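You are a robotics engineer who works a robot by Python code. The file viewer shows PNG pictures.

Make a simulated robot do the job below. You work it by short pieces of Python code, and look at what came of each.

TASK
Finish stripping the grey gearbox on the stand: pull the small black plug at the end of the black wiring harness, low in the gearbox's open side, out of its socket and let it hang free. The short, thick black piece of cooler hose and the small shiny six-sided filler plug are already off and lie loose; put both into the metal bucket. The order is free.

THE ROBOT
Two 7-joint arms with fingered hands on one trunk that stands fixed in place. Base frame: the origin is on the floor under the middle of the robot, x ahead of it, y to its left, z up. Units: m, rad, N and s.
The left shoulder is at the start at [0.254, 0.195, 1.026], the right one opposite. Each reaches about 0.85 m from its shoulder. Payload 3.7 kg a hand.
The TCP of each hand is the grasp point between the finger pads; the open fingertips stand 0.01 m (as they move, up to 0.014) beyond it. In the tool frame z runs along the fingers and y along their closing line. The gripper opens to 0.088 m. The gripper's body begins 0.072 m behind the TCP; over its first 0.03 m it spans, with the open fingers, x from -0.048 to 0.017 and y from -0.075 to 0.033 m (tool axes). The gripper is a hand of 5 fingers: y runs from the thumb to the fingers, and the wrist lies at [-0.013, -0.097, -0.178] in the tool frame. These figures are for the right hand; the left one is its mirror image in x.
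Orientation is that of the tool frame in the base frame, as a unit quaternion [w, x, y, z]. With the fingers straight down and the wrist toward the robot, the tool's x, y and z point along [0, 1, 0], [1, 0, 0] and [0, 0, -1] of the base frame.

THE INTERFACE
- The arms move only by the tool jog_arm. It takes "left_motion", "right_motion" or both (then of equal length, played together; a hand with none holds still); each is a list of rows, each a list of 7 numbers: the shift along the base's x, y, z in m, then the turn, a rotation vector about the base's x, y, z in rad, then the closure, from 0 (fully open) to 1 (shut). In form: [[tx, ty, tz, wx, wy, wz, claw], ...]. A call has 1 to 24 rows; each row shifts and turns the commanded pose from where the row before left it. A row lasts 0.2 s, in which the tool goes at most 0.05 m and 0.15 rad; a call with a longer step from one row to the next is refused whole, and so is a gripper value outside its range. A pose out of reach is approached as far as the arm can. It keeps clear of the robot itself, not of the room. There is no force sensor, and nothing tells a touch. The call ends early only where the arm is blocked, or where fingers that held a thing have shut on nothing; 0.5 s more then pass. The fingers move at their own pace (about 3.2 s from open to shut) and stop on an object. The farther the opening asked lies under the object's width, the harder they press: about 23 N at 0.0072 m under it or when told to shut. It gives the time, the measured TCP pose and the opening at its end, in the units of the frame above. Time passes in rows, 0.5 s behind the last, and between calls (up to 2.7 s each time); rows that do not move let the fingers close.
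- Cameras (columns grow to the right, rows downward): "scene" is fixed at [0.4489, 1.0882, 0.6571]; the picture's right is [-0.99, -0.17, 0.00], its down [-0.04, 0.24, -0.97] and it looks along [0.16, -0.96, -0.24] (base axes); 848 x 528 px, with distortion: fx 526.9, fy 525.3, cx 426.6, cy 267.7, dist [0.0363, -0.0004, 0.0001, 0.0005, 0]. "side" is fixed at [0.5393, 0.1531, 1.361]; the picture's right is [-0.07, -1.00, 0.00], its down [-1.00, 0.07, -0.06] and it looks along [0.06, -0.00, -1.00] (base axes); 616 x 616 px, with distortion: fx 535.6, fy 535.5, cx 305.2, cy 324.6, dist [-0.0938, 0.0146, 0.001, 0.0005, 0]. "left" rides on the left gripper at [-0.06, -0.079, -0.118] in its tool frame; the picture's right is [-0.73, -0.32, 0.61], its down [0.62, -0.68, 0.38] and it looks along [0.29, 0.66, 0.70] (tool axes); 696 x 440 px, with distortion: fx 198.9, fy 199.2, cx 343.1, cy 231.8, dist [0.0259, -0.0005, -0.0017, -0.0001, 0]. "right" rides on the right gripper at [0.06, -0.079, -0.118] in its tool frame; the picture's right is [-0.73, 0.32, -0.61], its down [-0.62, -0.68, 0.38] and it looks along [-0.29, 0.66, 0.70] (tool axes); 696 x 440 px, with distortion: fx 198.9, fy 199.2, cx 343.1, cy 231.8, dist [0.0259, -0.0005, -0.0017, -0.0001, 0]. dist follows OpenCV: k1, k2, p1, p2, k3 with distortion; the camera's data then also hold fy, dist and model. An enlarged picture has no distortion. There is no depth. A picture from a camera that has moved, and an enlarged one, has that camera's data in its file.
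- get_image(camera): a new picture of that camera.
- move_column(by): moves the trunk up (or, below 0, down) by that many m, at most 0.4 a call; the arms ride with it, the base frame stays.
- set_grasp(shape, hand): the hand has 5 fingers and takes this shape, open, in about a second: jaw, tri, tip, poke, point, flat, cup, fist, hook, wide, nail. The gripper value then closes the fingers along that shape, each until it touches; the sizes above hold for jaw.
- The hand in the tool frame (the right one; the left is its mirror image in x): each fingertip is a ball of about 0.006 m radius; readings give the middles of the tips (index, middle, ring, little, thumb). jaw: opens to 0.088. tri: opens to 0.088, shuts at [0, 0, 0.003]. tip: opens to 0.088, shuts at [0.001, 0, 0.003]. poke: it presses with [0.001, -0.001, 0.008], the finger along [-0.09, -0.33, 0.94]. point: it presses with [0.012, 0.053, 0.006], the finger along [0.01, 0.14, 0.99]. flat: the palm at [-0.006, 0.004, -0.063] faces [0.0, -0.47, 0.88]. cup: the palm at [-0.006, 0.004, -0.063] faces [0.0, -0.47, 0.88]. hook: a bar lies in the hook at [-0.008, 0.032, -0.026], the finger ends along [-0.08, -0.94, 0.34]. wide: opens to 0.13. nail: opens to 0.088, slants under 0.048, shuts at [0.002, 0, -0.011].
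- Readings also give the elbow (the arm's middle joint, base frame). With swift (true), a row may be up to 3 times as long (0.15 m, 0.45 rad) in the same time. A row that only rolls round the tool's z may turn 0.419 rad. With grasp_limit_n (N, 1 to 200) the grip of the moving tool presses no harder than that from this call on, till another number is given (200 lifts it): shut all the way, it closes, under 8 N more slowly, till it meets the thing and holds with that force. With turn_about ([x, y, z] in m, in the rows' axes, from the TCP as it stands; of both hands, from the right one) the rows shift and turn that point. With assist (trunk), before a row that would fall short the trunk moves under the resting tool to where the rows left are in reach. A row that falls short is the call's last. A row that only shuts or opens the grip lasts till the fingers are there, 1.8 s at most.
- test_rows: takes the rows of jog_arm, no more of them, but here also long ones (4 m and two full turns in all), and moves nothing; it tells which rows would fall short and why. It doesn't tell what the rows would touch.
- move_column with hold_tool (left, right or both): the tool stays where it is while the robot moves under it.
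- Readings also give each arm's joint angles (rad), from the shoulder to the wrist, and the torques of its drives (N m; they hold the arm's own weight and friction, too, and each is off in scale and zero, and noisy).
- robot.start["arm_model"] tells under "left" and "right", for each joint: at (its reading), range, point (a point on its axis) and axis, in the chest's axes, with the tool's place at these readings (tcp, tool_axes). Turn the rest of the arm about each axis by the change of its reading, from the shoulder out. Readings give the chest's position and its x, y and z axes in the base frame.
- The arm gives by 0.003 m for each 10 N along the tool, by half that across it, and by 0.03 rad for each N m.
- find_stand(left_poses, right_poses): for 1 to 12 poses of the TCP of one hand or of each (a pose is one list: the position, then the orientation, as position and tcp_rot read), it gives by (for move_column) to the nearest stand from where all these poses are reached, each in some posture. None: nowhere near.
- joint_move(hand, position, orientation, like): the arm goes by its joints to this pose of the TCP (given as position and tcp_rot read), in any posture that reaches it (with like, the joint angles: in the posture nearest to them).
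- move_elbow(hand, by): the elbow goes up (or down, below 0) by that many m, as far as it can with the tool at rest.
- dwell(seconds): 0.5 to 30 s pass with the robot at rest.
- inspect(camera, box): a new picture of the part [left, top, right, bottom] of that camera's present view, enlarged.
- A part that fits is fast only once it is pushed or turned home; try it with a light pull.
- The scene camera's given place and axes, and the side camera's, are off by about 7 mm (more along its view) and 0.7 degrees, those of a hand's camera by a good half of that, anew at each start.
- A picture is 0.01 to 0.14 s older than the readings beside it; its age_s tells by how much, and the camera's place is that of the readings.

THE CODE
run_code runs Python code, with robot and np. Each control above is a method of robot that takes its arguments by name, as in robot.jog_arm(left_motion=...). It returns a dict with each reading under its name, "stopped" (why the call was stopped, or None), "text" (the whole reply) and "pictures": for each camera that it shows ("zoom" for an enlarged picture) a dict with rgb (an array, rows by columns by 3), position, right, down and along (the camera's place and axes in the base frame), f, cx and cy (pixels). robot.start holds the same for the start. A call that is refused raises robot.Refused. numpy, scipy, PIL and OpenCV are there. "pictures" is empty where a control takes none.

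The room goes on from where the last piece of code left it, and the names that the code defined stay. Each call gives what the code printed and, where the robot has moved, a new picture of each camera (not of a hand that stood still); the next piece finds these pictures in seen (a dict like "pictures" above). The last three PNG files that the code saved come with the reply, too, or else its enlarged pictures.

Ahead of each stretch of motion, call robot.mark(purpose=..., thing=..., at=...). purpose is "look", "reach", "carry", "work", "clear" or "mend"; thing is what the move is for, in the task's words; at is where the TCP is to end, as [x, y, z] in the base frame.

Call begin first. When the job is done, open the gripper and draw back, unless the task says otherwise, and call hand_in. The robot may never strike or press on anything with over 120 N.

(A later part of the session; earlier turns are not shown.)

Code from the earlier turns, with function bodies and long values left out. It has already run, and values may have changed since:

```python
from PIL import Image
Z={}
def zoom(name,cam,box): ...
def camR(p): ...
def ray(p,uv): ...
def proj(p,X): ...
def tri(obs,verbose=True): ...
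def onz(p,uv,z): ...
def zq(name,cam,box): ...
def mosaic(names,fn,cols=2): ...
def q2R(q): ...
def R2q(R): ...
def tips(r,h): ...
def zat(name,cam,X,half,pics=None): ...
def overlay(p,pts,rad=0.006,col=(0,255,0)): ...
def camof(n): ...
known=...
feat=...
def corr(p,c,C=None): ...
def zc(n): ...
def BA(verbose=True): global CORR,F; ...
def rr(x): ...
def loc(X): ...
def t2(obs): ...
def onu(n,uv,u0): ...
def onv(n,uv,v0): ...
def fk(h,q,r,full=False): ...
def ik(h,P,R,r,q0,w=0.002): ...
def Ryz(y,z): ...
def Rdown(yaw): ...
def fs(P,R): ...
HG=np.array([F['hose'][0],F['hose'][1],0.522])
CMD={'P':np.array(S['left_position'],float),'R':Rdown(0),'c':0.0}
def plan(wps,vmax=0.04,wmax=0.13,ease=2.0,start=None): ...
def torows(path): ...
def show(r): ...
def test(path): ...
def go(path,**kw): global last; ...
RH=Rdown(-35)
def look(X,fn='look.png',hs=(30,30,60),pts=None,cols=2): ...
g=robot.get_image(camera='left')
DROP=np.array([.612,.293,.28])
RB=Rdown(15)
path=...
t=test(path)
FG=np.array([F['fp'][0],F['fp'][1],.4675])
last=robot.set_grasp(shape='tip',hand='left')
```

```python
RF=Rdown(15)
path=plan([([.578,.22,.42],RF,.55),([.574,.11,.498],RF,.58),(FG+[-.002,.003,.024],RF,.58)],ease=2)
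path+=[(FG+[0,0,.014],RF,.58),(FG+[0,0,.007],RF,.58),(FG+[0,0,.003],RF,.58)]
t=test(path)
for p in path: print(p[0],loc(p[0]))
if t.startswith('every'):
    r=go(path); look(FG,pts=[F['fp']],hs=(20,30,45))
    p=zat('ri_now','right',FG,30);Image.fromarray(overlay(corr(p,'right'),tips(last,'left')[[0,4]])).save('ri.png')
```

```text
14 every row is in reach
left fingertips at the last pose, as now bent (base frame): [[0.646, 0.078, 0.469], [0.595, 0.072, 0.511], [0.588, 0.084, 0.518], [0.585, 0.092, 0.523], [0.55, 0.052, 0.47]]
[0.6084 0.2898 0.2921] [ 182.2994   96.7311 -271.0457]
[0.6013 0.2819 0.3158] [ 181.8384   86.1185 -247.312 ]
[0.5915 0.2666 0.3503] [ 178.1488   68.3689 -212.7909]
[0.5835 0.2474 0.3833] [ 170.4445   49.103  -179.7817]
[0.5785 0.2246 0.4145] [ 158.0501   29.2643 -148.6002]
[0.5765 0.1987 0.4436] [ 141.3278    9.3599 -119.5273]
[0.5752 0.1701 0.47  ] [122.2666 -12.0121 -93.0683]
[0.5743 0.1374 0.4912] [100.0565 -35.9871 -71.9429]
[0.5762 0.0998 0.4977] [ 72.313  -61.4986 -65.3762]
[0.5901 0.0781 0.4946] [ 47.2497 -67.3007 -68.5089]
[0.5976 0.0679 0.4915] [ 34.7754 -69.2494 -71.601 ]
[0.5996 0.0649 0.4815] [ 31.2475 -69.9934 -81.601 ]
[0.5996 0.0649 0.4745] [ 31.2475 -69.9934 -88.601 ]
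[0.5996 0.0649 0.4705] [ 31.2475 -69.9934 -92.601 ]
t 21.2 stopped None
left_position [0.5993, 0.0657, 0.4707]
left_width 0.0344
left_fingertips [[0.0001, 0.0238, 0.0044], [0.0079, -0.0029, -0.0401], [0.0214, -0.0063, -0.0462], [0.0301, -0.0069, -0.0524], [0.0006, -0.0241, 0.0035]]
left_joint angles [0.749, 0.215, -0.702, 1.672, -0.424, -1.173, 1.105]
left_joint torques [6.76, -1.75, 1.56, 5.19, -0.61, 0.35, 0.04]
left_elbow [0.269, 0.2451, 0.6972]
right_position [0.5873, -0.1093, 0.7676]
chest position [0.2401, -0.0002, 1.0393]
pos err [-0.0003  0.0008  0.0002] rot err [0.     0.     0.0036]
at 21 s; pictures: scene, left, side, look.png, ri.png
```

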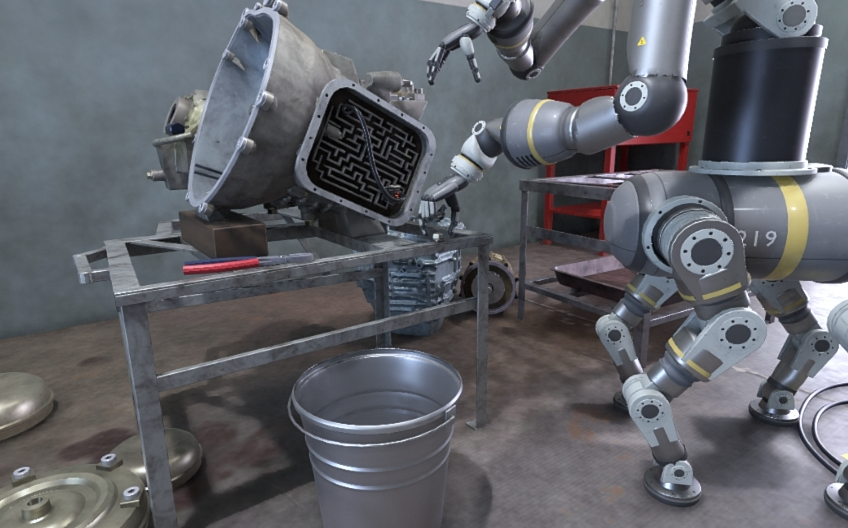

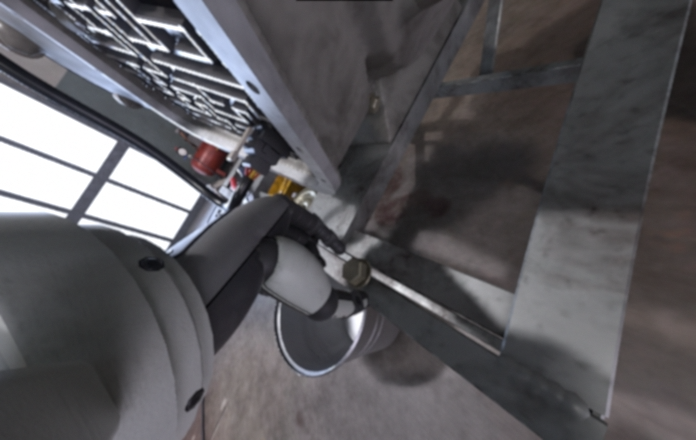

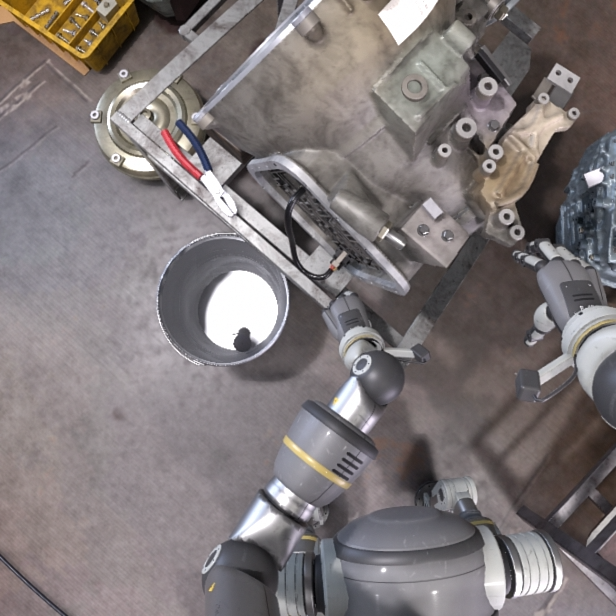

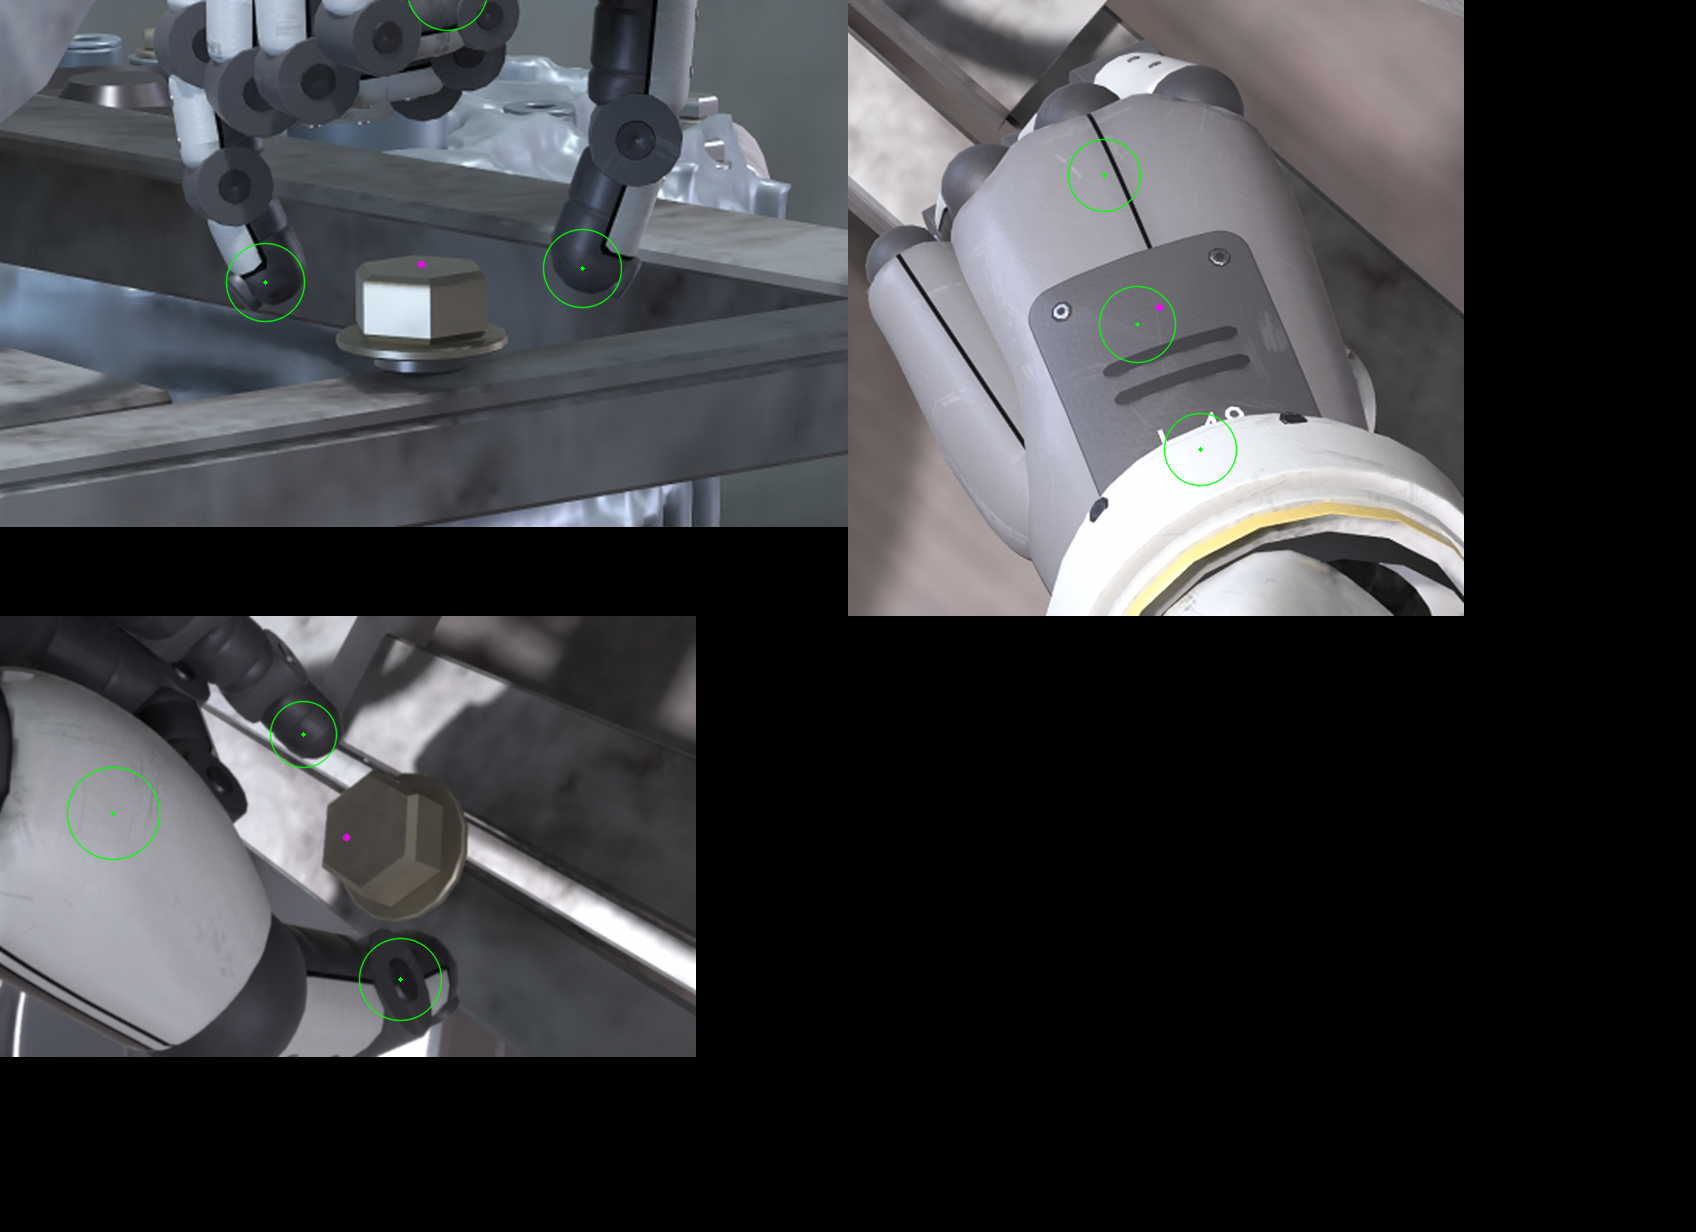

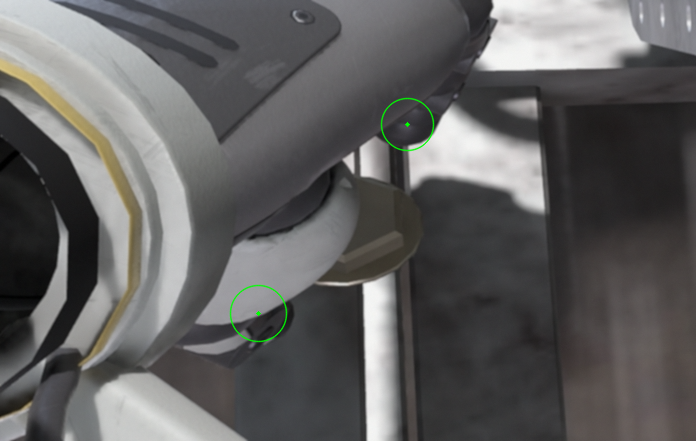

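```python
Z['le_f2']=Z['le_now'];Z['sc_f2']=Z['sc_now'];T=tips(last,'left')
known+=[('le_f2',(305,113),T[0]),('sc_f2',(268,274),T[0]),('sc_f2',(588,259),T[4])]
feat['fp'].append(('le_f2',(366,214)));feat['hose'].append(('le_hose',(321,200)))
BA()
p=zoom('le_p2','left',[200,115,310,205])
print(proj(zc('le_p2'),np.array([F[k] for k in ['padA','padB','lat_farA','lat_farB','h1','h2']])))
p=zoom('le_c2','left',[560,380,640,435]);print(proj(zc('le_c2'),F['corner']))
```

```text
scene [-0.0024 -0.0029  0.0053 -0.008  -0.0005  0.0105]
side [-0.0008 -0.0001 -0.0067 -0.0019  0.0107  0.001 ]
left [-0.0015 -0.0013 -0.004   0.0029  0.013  -0.0008]
right [ 0.0033  0.0022 -0.0062  0.0003  0.0084 -0.0018]
[('scene_left_4', 0.9), ('scene_left_0', 1.1), ('scene_left_0', 0.4), ('scene_right_0', 1.1), ('side_left_4', 0.7), ('side_left_0', 0.4), ('side_right_4', 0.5), ('side_right_0', 0.9), ('hand_left_4', 0.9), ('hand_left_0', 0.7), ('hand_left_0', 0.7), ('hand_left_0', 0.1), ('hand_right_4', 0.4), ('hand_right_0', 1.0), ('hand_right_0', 0.5), ('le_f2', 0.5), ('sc_f2', 0.1), ('sc_f2', 0.7)]
lat_farA [0.6941 0.0743 0.561 ] sd [0.0004 0.0005 0.0005] [0.2, 0.2, 0.0, 0.3]
lat_farB [0.689  0.0694 0.5608] sd [0.0005 0.0005 0.0007] [0.3, 0.1, 0.2]
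padA [0.675  0.0955 0.5621] sd [0.0004 0.0005 0.0005] [0.1, 0.4, 0.1, 0.6]
padB [0.6681 0.0886 0.5618] sd [0.0004 0.0005 0.0005] [0.5, 0.2, 0.5, 0.3]
fp [0.6002 0.0632 0.4662] sd [0.0004 0.0005 0.0005] [0.1, 0.3, 0.2, 0.1, 0.4]
hose [ 0.5262 -0.0178  0.5361] sd [0.0004 0.0004 0.0006] [0.1, 0.3, 0.1, 0.4]
corner [ 0.4952 -0.0159  0.451 ] sd [0.0005 0.0006 0.0007] [0.2, 0.1, 0.3]
h1 [0.6565 0.0468 0.5098] sd [0.0005 0.0006 0.0006] [0.3, 0.2, 0.1]
h2 [0.6444 0.0345 0.5451] sd [0.0005 0.0006 0.0005] [0.2, 0.4, 0.6]
h3 [0.6317 0.0228 0.5814] sd [0.0005 0.0006 0.0006] [0.4, 0.4]
h0 [0.6939 0.0836 0.4915] sd [0.0006 0.0008 0.0006] [0.3, 0.3]
hm2 [0.7657 0.1547 0.5403] sd [0.0007 0.0007 0.0006] [0.2, 0.2]
le_p2 {'position': array([ 0.5385, -0.0129,  0.5876]), 'right': array([-0.1223, -0.786 , -0.606 ]), 'down': array([-0.8211,  0.4231, -0.3831]), 'along': array([ 0.5575,  0.4508, -0.6971]), 'f': 985.1, 'cx': 778.3, 'cy': 570.4, 'age_s': 0.04, 'rgb': (441, 696, 3)}
[[192.154  200.4612]
 [209.8471 202.6908]
 [300.3388  44.9266]
 [316.1781  41.5233]
 [682.7519 308.5823]
 [566.9812 147.0586]]
le_c2 {'position': array([ 0.5385, -0.0129,  0.5876]), 'right': array([-0.1223, -0.786 , -0.606 ]), 'down': array([-0.8211,  0.4231, -0.3831]), 'along': array([ 0.5575,  0.4508, -0.6971]), 'f': 1627.5, 'cx': -1647.3, 'cy': -1150.1, 'age_s': 0.04, 'rgb': (441, 696, 3)}
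[332.7937 772.703 ]
at 21 s; pictures: le_p2.png, le_c2.png
```

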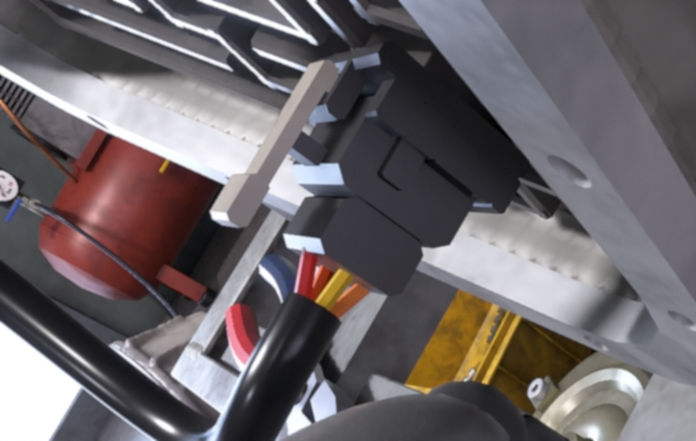

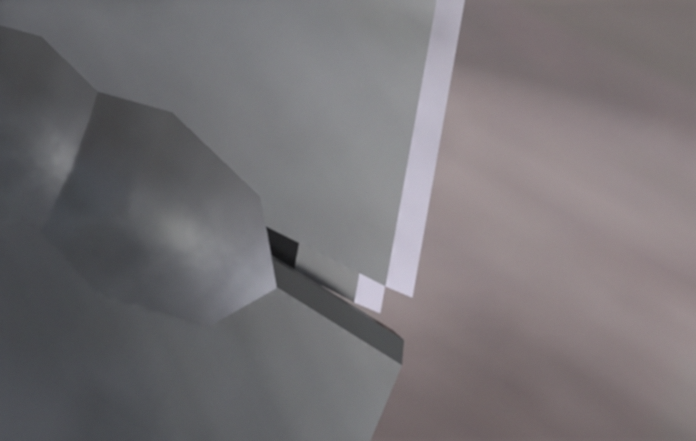

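```python
feat['padA'].append(('le_p2',(210,212)));feat['padB'].append(('le_p2',(227,215)))
feat['lat_farA'].append(('le_p2',(310,65)));feat['lat_farB'].append(('le_p2',(325,61)));feat['h2'].append(('le_p2',(569,171)))
BA()
pad=(F['padA']+F['padB'])/2
for nm,uv,v in [('body rear top',(323,254),-.0095),('rear bottom',(388,294),-.0095),('rear bottom ch',(403,292),-.0095),('front bottom',(421,258),-.0095),('top',(320,239),-.0095),('front top',(343,199),-.0095),('sock bottom',(422,247),-.0115),('sock bottom2',(449,245),-.0115),('sock top',(340,164),-.0115),('pad bottom',(244,227),-.005)]:
    print(nm,onv('le_p2',uv,v))
print(tips(last,'left')[[0,4]], RF.T@(F['fp']-tips(last,'left')[[0,4]].mean(0)))
p=zoom('le_c3','left',[470,280,560,370])
p=zoom('si_c3','side',[380,320,440,380])
```

```text
scene [-0.0026 -0.0029  0.0046 -0.0083 -0.0002  0.0103]
side [-0.0003 -0.0005 -0.0067 -0.0025  0.0101  0.0013]
left [-0.0004 -0.0029 -0.0076 -0.0039  0.0069  0.0004]
right [ 0.0033  0.0021 -0.006  -0.0007  0.0079 -0.0017]
[('scene_left_4', 0.9), ('scene_left_0', 1.1), ('scene_left_0', 0.4), ('scene_right_0', 1.3), ('side_left_4', 0.7), ('side_left_0', 0.4), ('side_right_4', 0.5), ('side_right_0', 0.9), ('hand_left_4', 2.1), ('hand_left_0', 0.7), ('hand_left_0', 1.0), ('hand_left_0', 0.7), ('hand_right_4', 0.4), ('hand_right_0', 0.9), ('hand_right_0', 0.5), ('le_f2', 0.6), ('sc_f2', 0.4), ('sc_f2', 0.8)]
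lat_farA [0.694  0.0744 0.5607] sd [0.0004 0.0004 0.0005] [0.2, 0.2, 0.2, 0.2, 0.4]
lat_farB [0.6889 0.0694 0.5606] sd [0.0005 0.0004 0.0005] [0.3, 0.1, 0.2, 0.2]
padA [0.6752 0.0953 0.5618] sd [0.0004 0.0004 0.0005] [0.3, 0.3, 0.2, 0.6, 0.4]
padB [0.6682 0.0884 0.5616] sd [0.0004 0.0004 0.0005] [0.6, 0.2, 0.4, 0.3, 0.4]
fp [0.6001 0.0632 0.4659] sd [0.0004 0.0005 0.0005] [0.2, 0.4, 0.3, 0.2, 0.4]
hose [ 0.5262 -0.0178  0.5359] sd [0.0004 0.0004 0.0006] [0.1, 0.3, 0.2, 0.4]
corner [ 0.4951 -0.0158  0.4507] sd [0.0005 0.0006 0.0007] [0.2, 0.1, 0.3]
h1 [0.6565 0.0468 0.5095] sd [0.0005 0.0005 0.0006] [0.3, 0.3, 0.1]
h2 [0.6442 0.0347 0.5449] sd [0.0004 0.0004 0.0005] [0.3, 0.3, 0.6, 0.3]
h3 [0.6317 0.0228 0.5811] sd [0.0005 0.0005 0.0006] [0.4, 0.4]
h0 [0.6938 0.0842 0.4913] sd [0.0006 0.0008 0.0006] [0.2, 0.2]
hm2 [0.7656 0.1553 0.5402] sd [0.0007 0.0007 0.0006] [0.3, 0.3]
body rear top [ -2.5646  -9.5    -12.376 ]
rear bottom [ -2.9019  -9.5    -23.3262]
rear bottom ch [ -4.5022  -9.5    -25.1558]
front bottom [-10.7115  -9.5    -24.9553]
top [ -4.2162  -9.5    -10.999 ]
front top [-11.2211  -9.5    -10.9538]
sock bottom [-11.8703 -11.5    -23.5501]
sock bottom2 [-14.7047 -11.5    -26.9961]
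sock top [-14.8504 -11.5     -7.7418]
pad bottom [-0.1297 -5.     -2.7393]
[[0.6222 0.072  0.4663]
 [0.5759 0.06   0.4672]] [-0.0029  0.0003  0.0009]
le_c3 {'position': array([ 0.5385, -0.0129,  0.5876]), 'right': array([-0.1223, -0.786 , -0.606 ]), 'down': array([-0.8211,  0.4231, -0.3831]), 'along': array([ 0.5575,  0.4508, -0.6971]), 'f': 990.4, 'cx': -487.1, 'cy': -234.8, 'age_s': 0.04, 'rgb': (441, 696, 3)}
si_c3 {'position': array([0.5393, 0.1531, 1.361 ]), 'right': array([-0.0706, -0.9975,  0.    ]), 'down': array([-0.9957,  0.0705, -0.0604]), 'along': array([ 0.0602, -0.0043, -0.9982]), 'f': 5426.0, 'cx': -758.8, 'cy': 49.0, 'age_s': 0.052, 'rgb': (616, 616, 3)}
at 21 s; pictures: le_c3.png, si_c3.png
```

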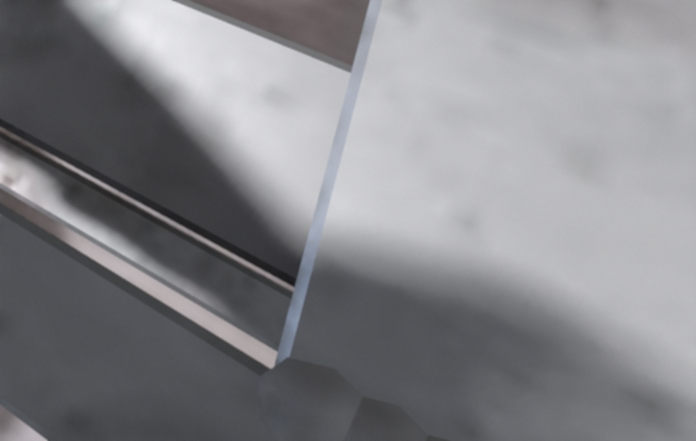

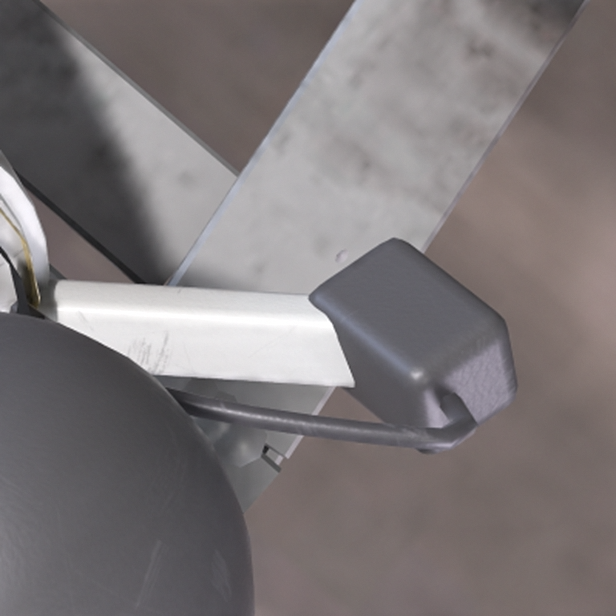

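```python
P0_=CMD['P'].copy()
FG=P0_+RF@np.array([-.0026,.0003,0])+[0,0,-.005]
robot.mark(purpose='reach',thing='filler plug',at=FG.tolist())
r=go([(P0_+.6*(FG-P0_),RF,.58),(FG,RF,.62),(FG,RF,.66),(FG,RF,.95)],grasp_limit_n=9)
look(FG,pts=[F['fp']],hs=(20,30,45))
```

```text
t 23.4 stopped None
left_position [0.6004, 0.0623, 0.4646]
left_width 0.0134
left_fingertips [[-0.0013, 0.0111, 0.0034], [0.0069, -0.0024, -0.0437], [0.0216, -0.0065, -0.0489], [0.0296, -0.0072, -0.0538], [0.0001, -0.0152, 0.0017]]
left_joint angles [0.752, 0.204, -0.703, 1.646, -0.431, -1.159, 1.112]
left_joint torques [7.22, -1.83, 1.26, 4.99, -0.54, 0.26, 0.0]
left_elbow [0.2673, 0.243, 0.6956]
right_position [0.5874, -0.1094, 0.7676]
chest position [0.2402, -0.0002, 1.0393]
pos err [-0.0002 -0.0002 -0.0009] rot err [0.     0.     0.0036]
at 23 s; pictures: scene, left, side, look.png
```

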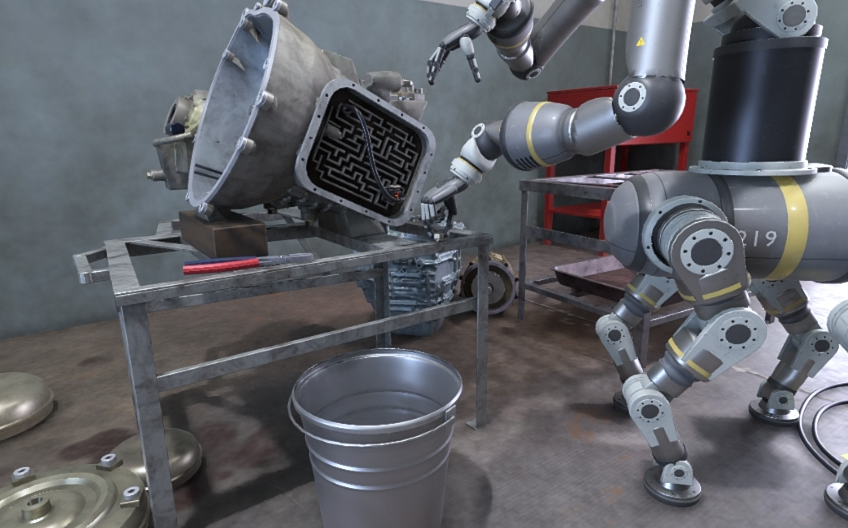

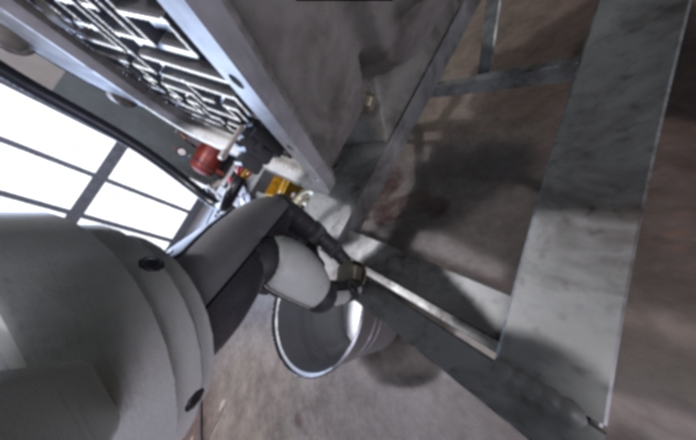

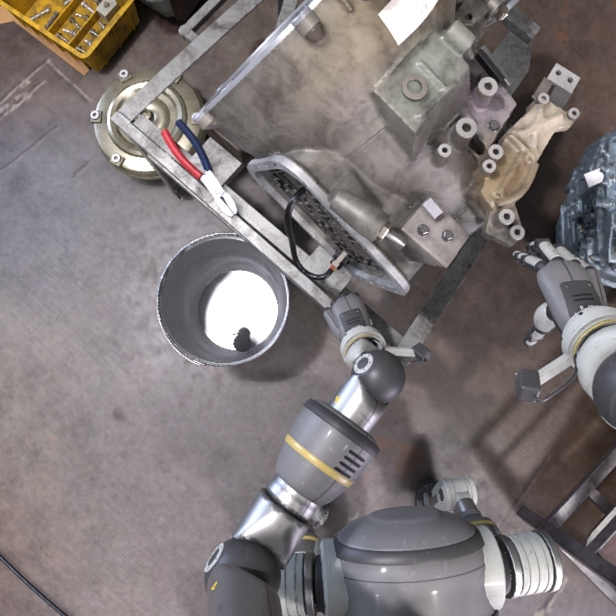

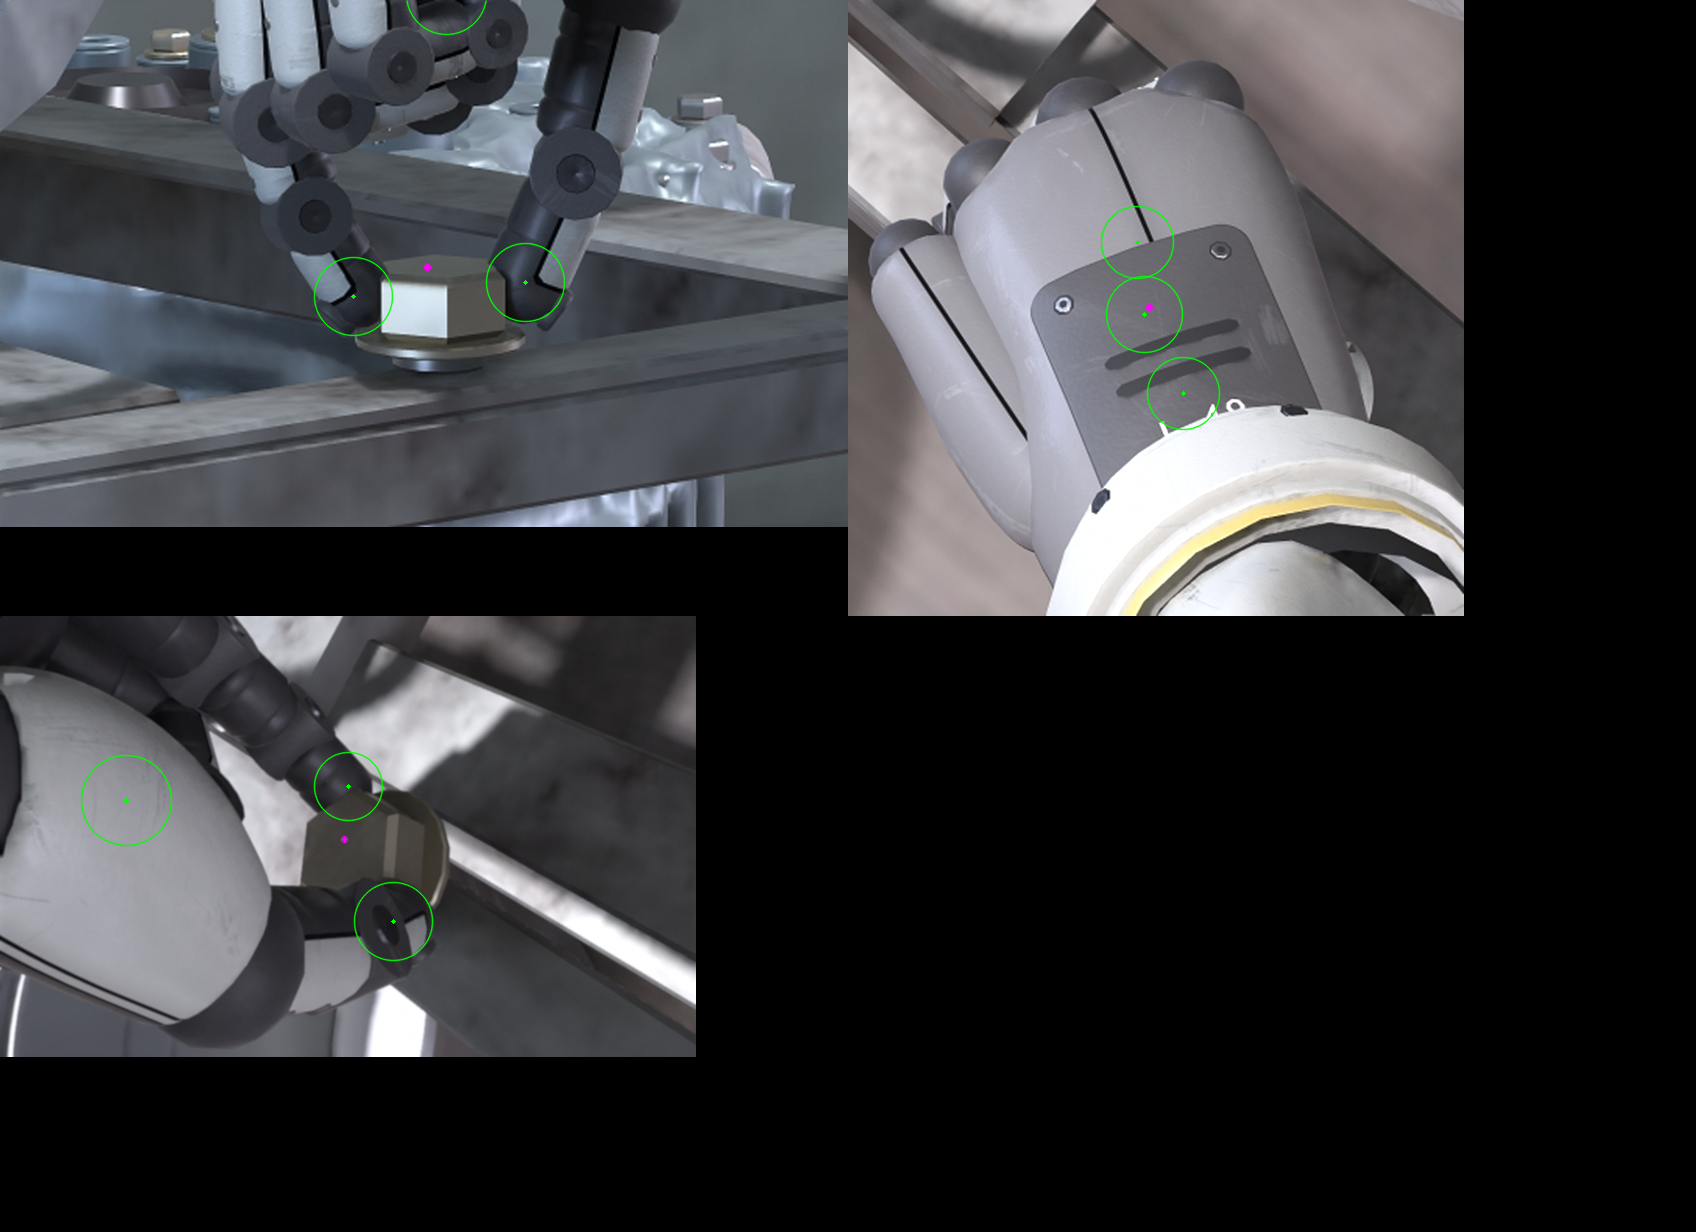

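```python
DROP2=np.array([.618,.31,.28])
robot.mark(purpose='carry',thing='filler plug',at=DROP2.tolist())
r=go([(FG+[0,0,z],RF,.95) for z in (.004,.011,.019,.025)])
look(CMD['P'],hs=(20,30,45))
```

```text
t 24.7 stopped None
left_position [0.6008, 0.0629, 0.4909]
left_width 0.0141
left_fingertips [[-0.0002, 0.011, 0.0032], [0.0067, -0.0021, -0.0485], [0.0214, -0.0045, -0.0545], [0.0314, -0.0048, -0.0592], [-0.0007, -0.0143, 0.0031]]
left_joint angles [0.745, 0.211, -0.691, 1.738, -0.412, -1.23, 1.066]
left_joint torques [7.72, -2.38, 1.27, 5.13, -0.51, 0.29, 0.01]
left_elbow [0.2698, 0.2447, 0.6965]
right_position [0.5874, -0.1093, 0.7675]
chest position [0.2402, -0.0002, 1.0393]
pos err [0.0002 0.0004 0.0004] rot err [0.     0.     0.0036]
at 25 s; pictures: scene, left, side, look.png
```

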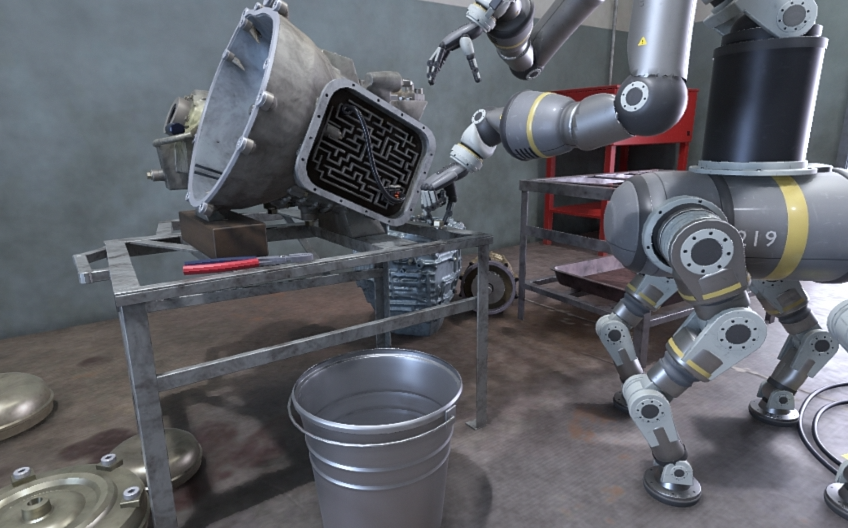

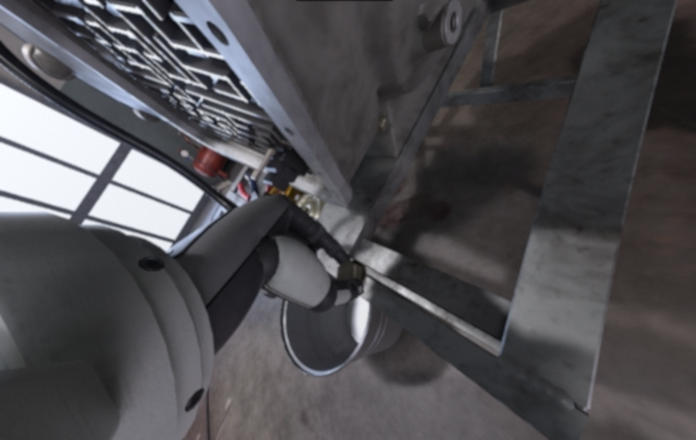

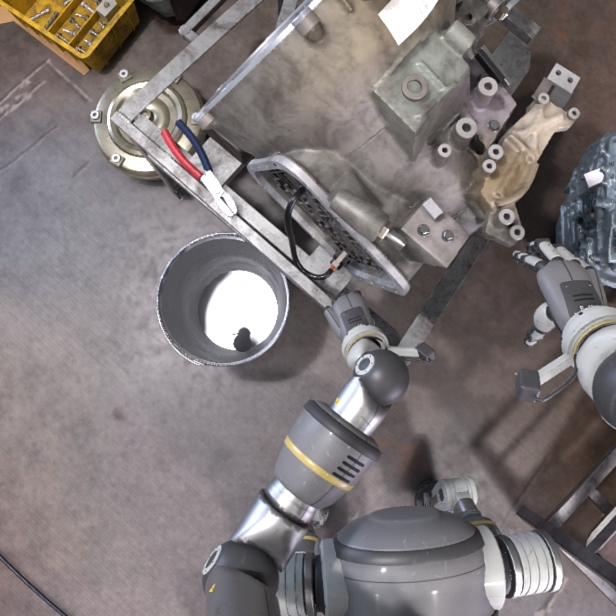

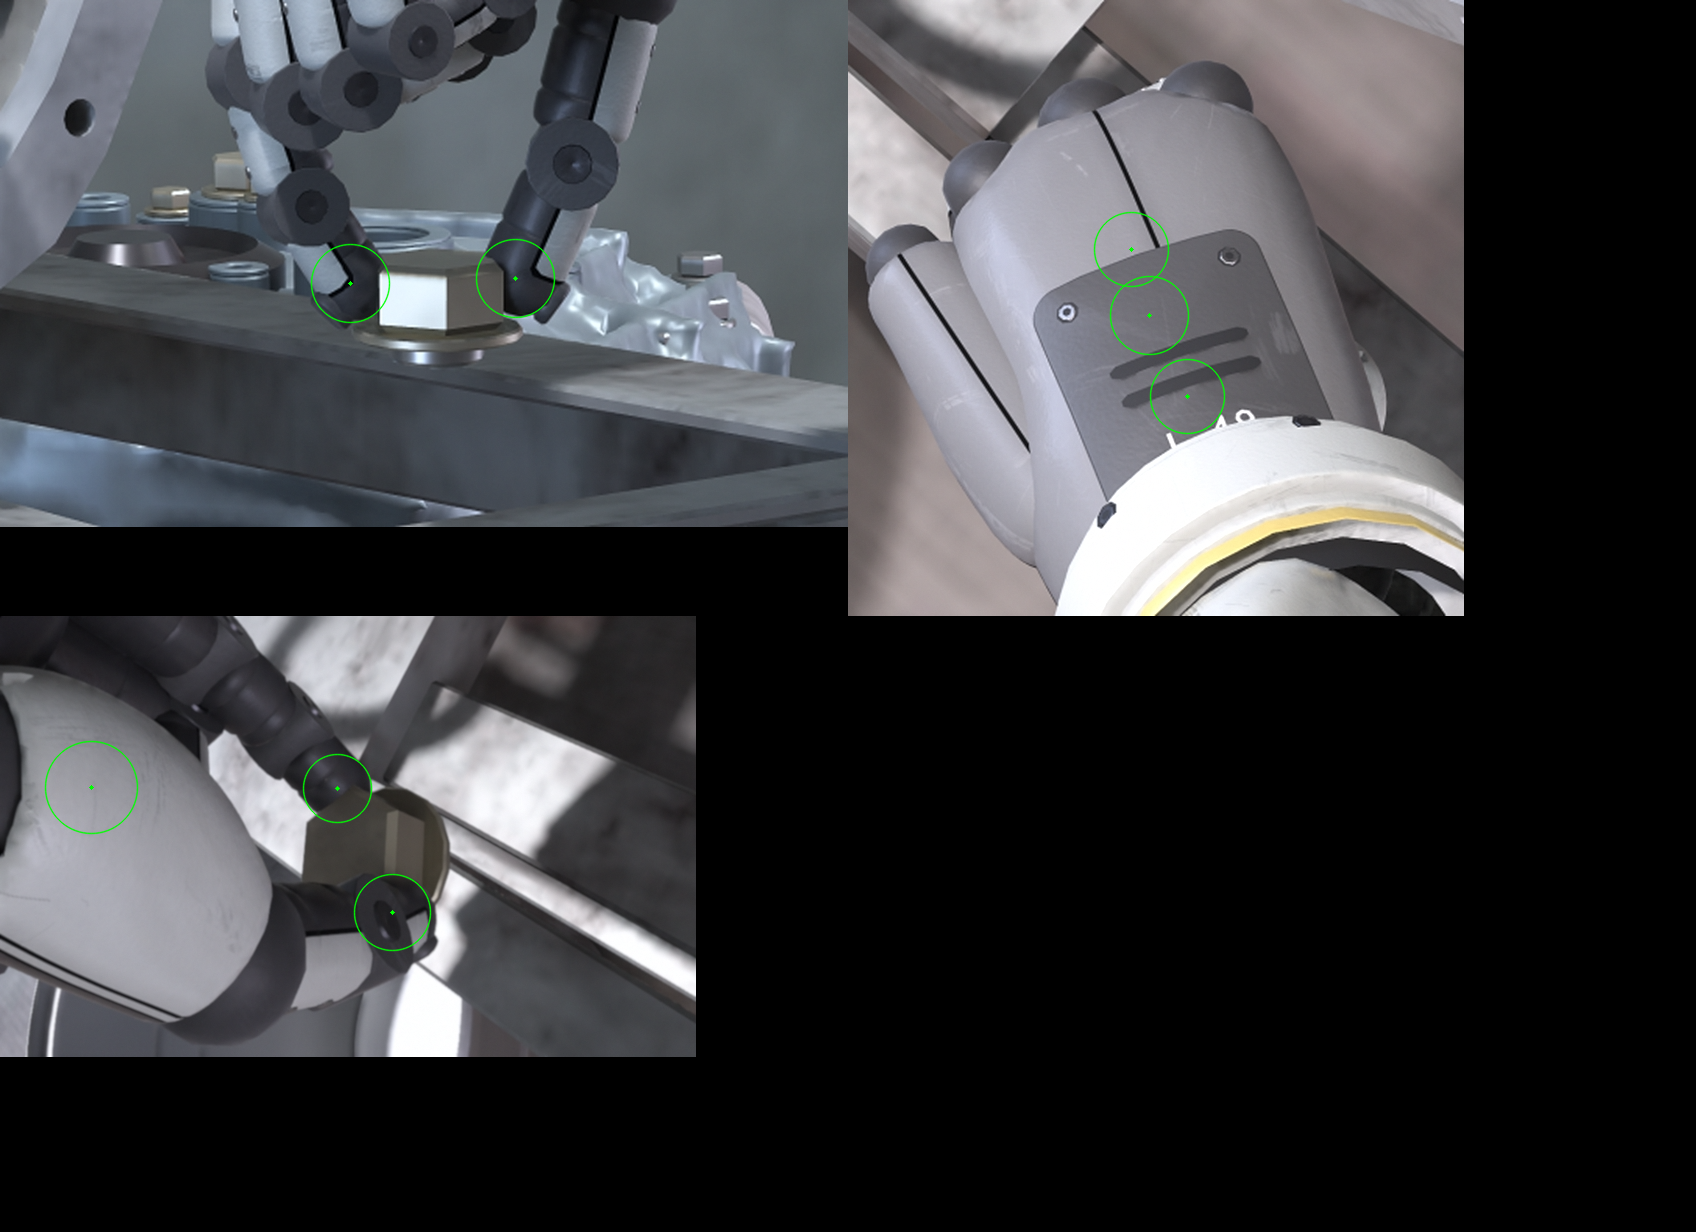

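```python
zat('le_p3','left',pad,40,{'left':corr(seen['left'],'left')})
DROP2=np.array([.616,.328,.281])
path=plan([([.574,.11,.492],RF,.95),([.585,.225,.425],RF,.95),([.613,.318,.325],Rdown(18),.95),(DROP2,Rdown(19),.95)],ease=3,vmax=.036)
t=test(path)
if t.startswith('every'):
    robot.mark(purpose='carry',thing='filler plug',at=DROP2.tolist())
    r=go(path); look(DROP2,hs=(70,60,100))
```

```text
14 every row is in reach
left fingertips at the last pose, as now bent (base frame): [[0.627, 0.332, 0.278], [0.612, 0.334, 0.33], [0.604, 0.346, 0.335], [0.601, 0.356, 0.34], [0.602, 0.322, 0.278]]
t 28.2 stopped None
left_position [0.6163, 0.3275, 0.2825]
left_width 0.0141
left_fingertips [[-0.0002, 0.011, 0.0032], [0.0067, -0.0021, -0.0485], [0.0216, -0.0046, -0.0555], [0.031, -0.0042, -0.0587], [-0.0009, -0.0142, 0.0019]]
left_joint angles [0.986, 0.223, -0.176, 0.469, -0.723, -0.094, 1.236]
left_joint torques [11.08, 6.18, 1.1, 2.51, -0.13, 0.28, -0.05]
left_elbow [0.3522, 0.2629, 0.7141]
right_position [0.5874, -0.1094, 0.7676]
chest position [0.2399, -0.0002, 1.0397]
pos err [ 0.0003 -0.0005  0.0015] rot err [ 0.0021 -0.004  -0.0034]
at 28 s; pictures: scene, left, side, look.png
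```

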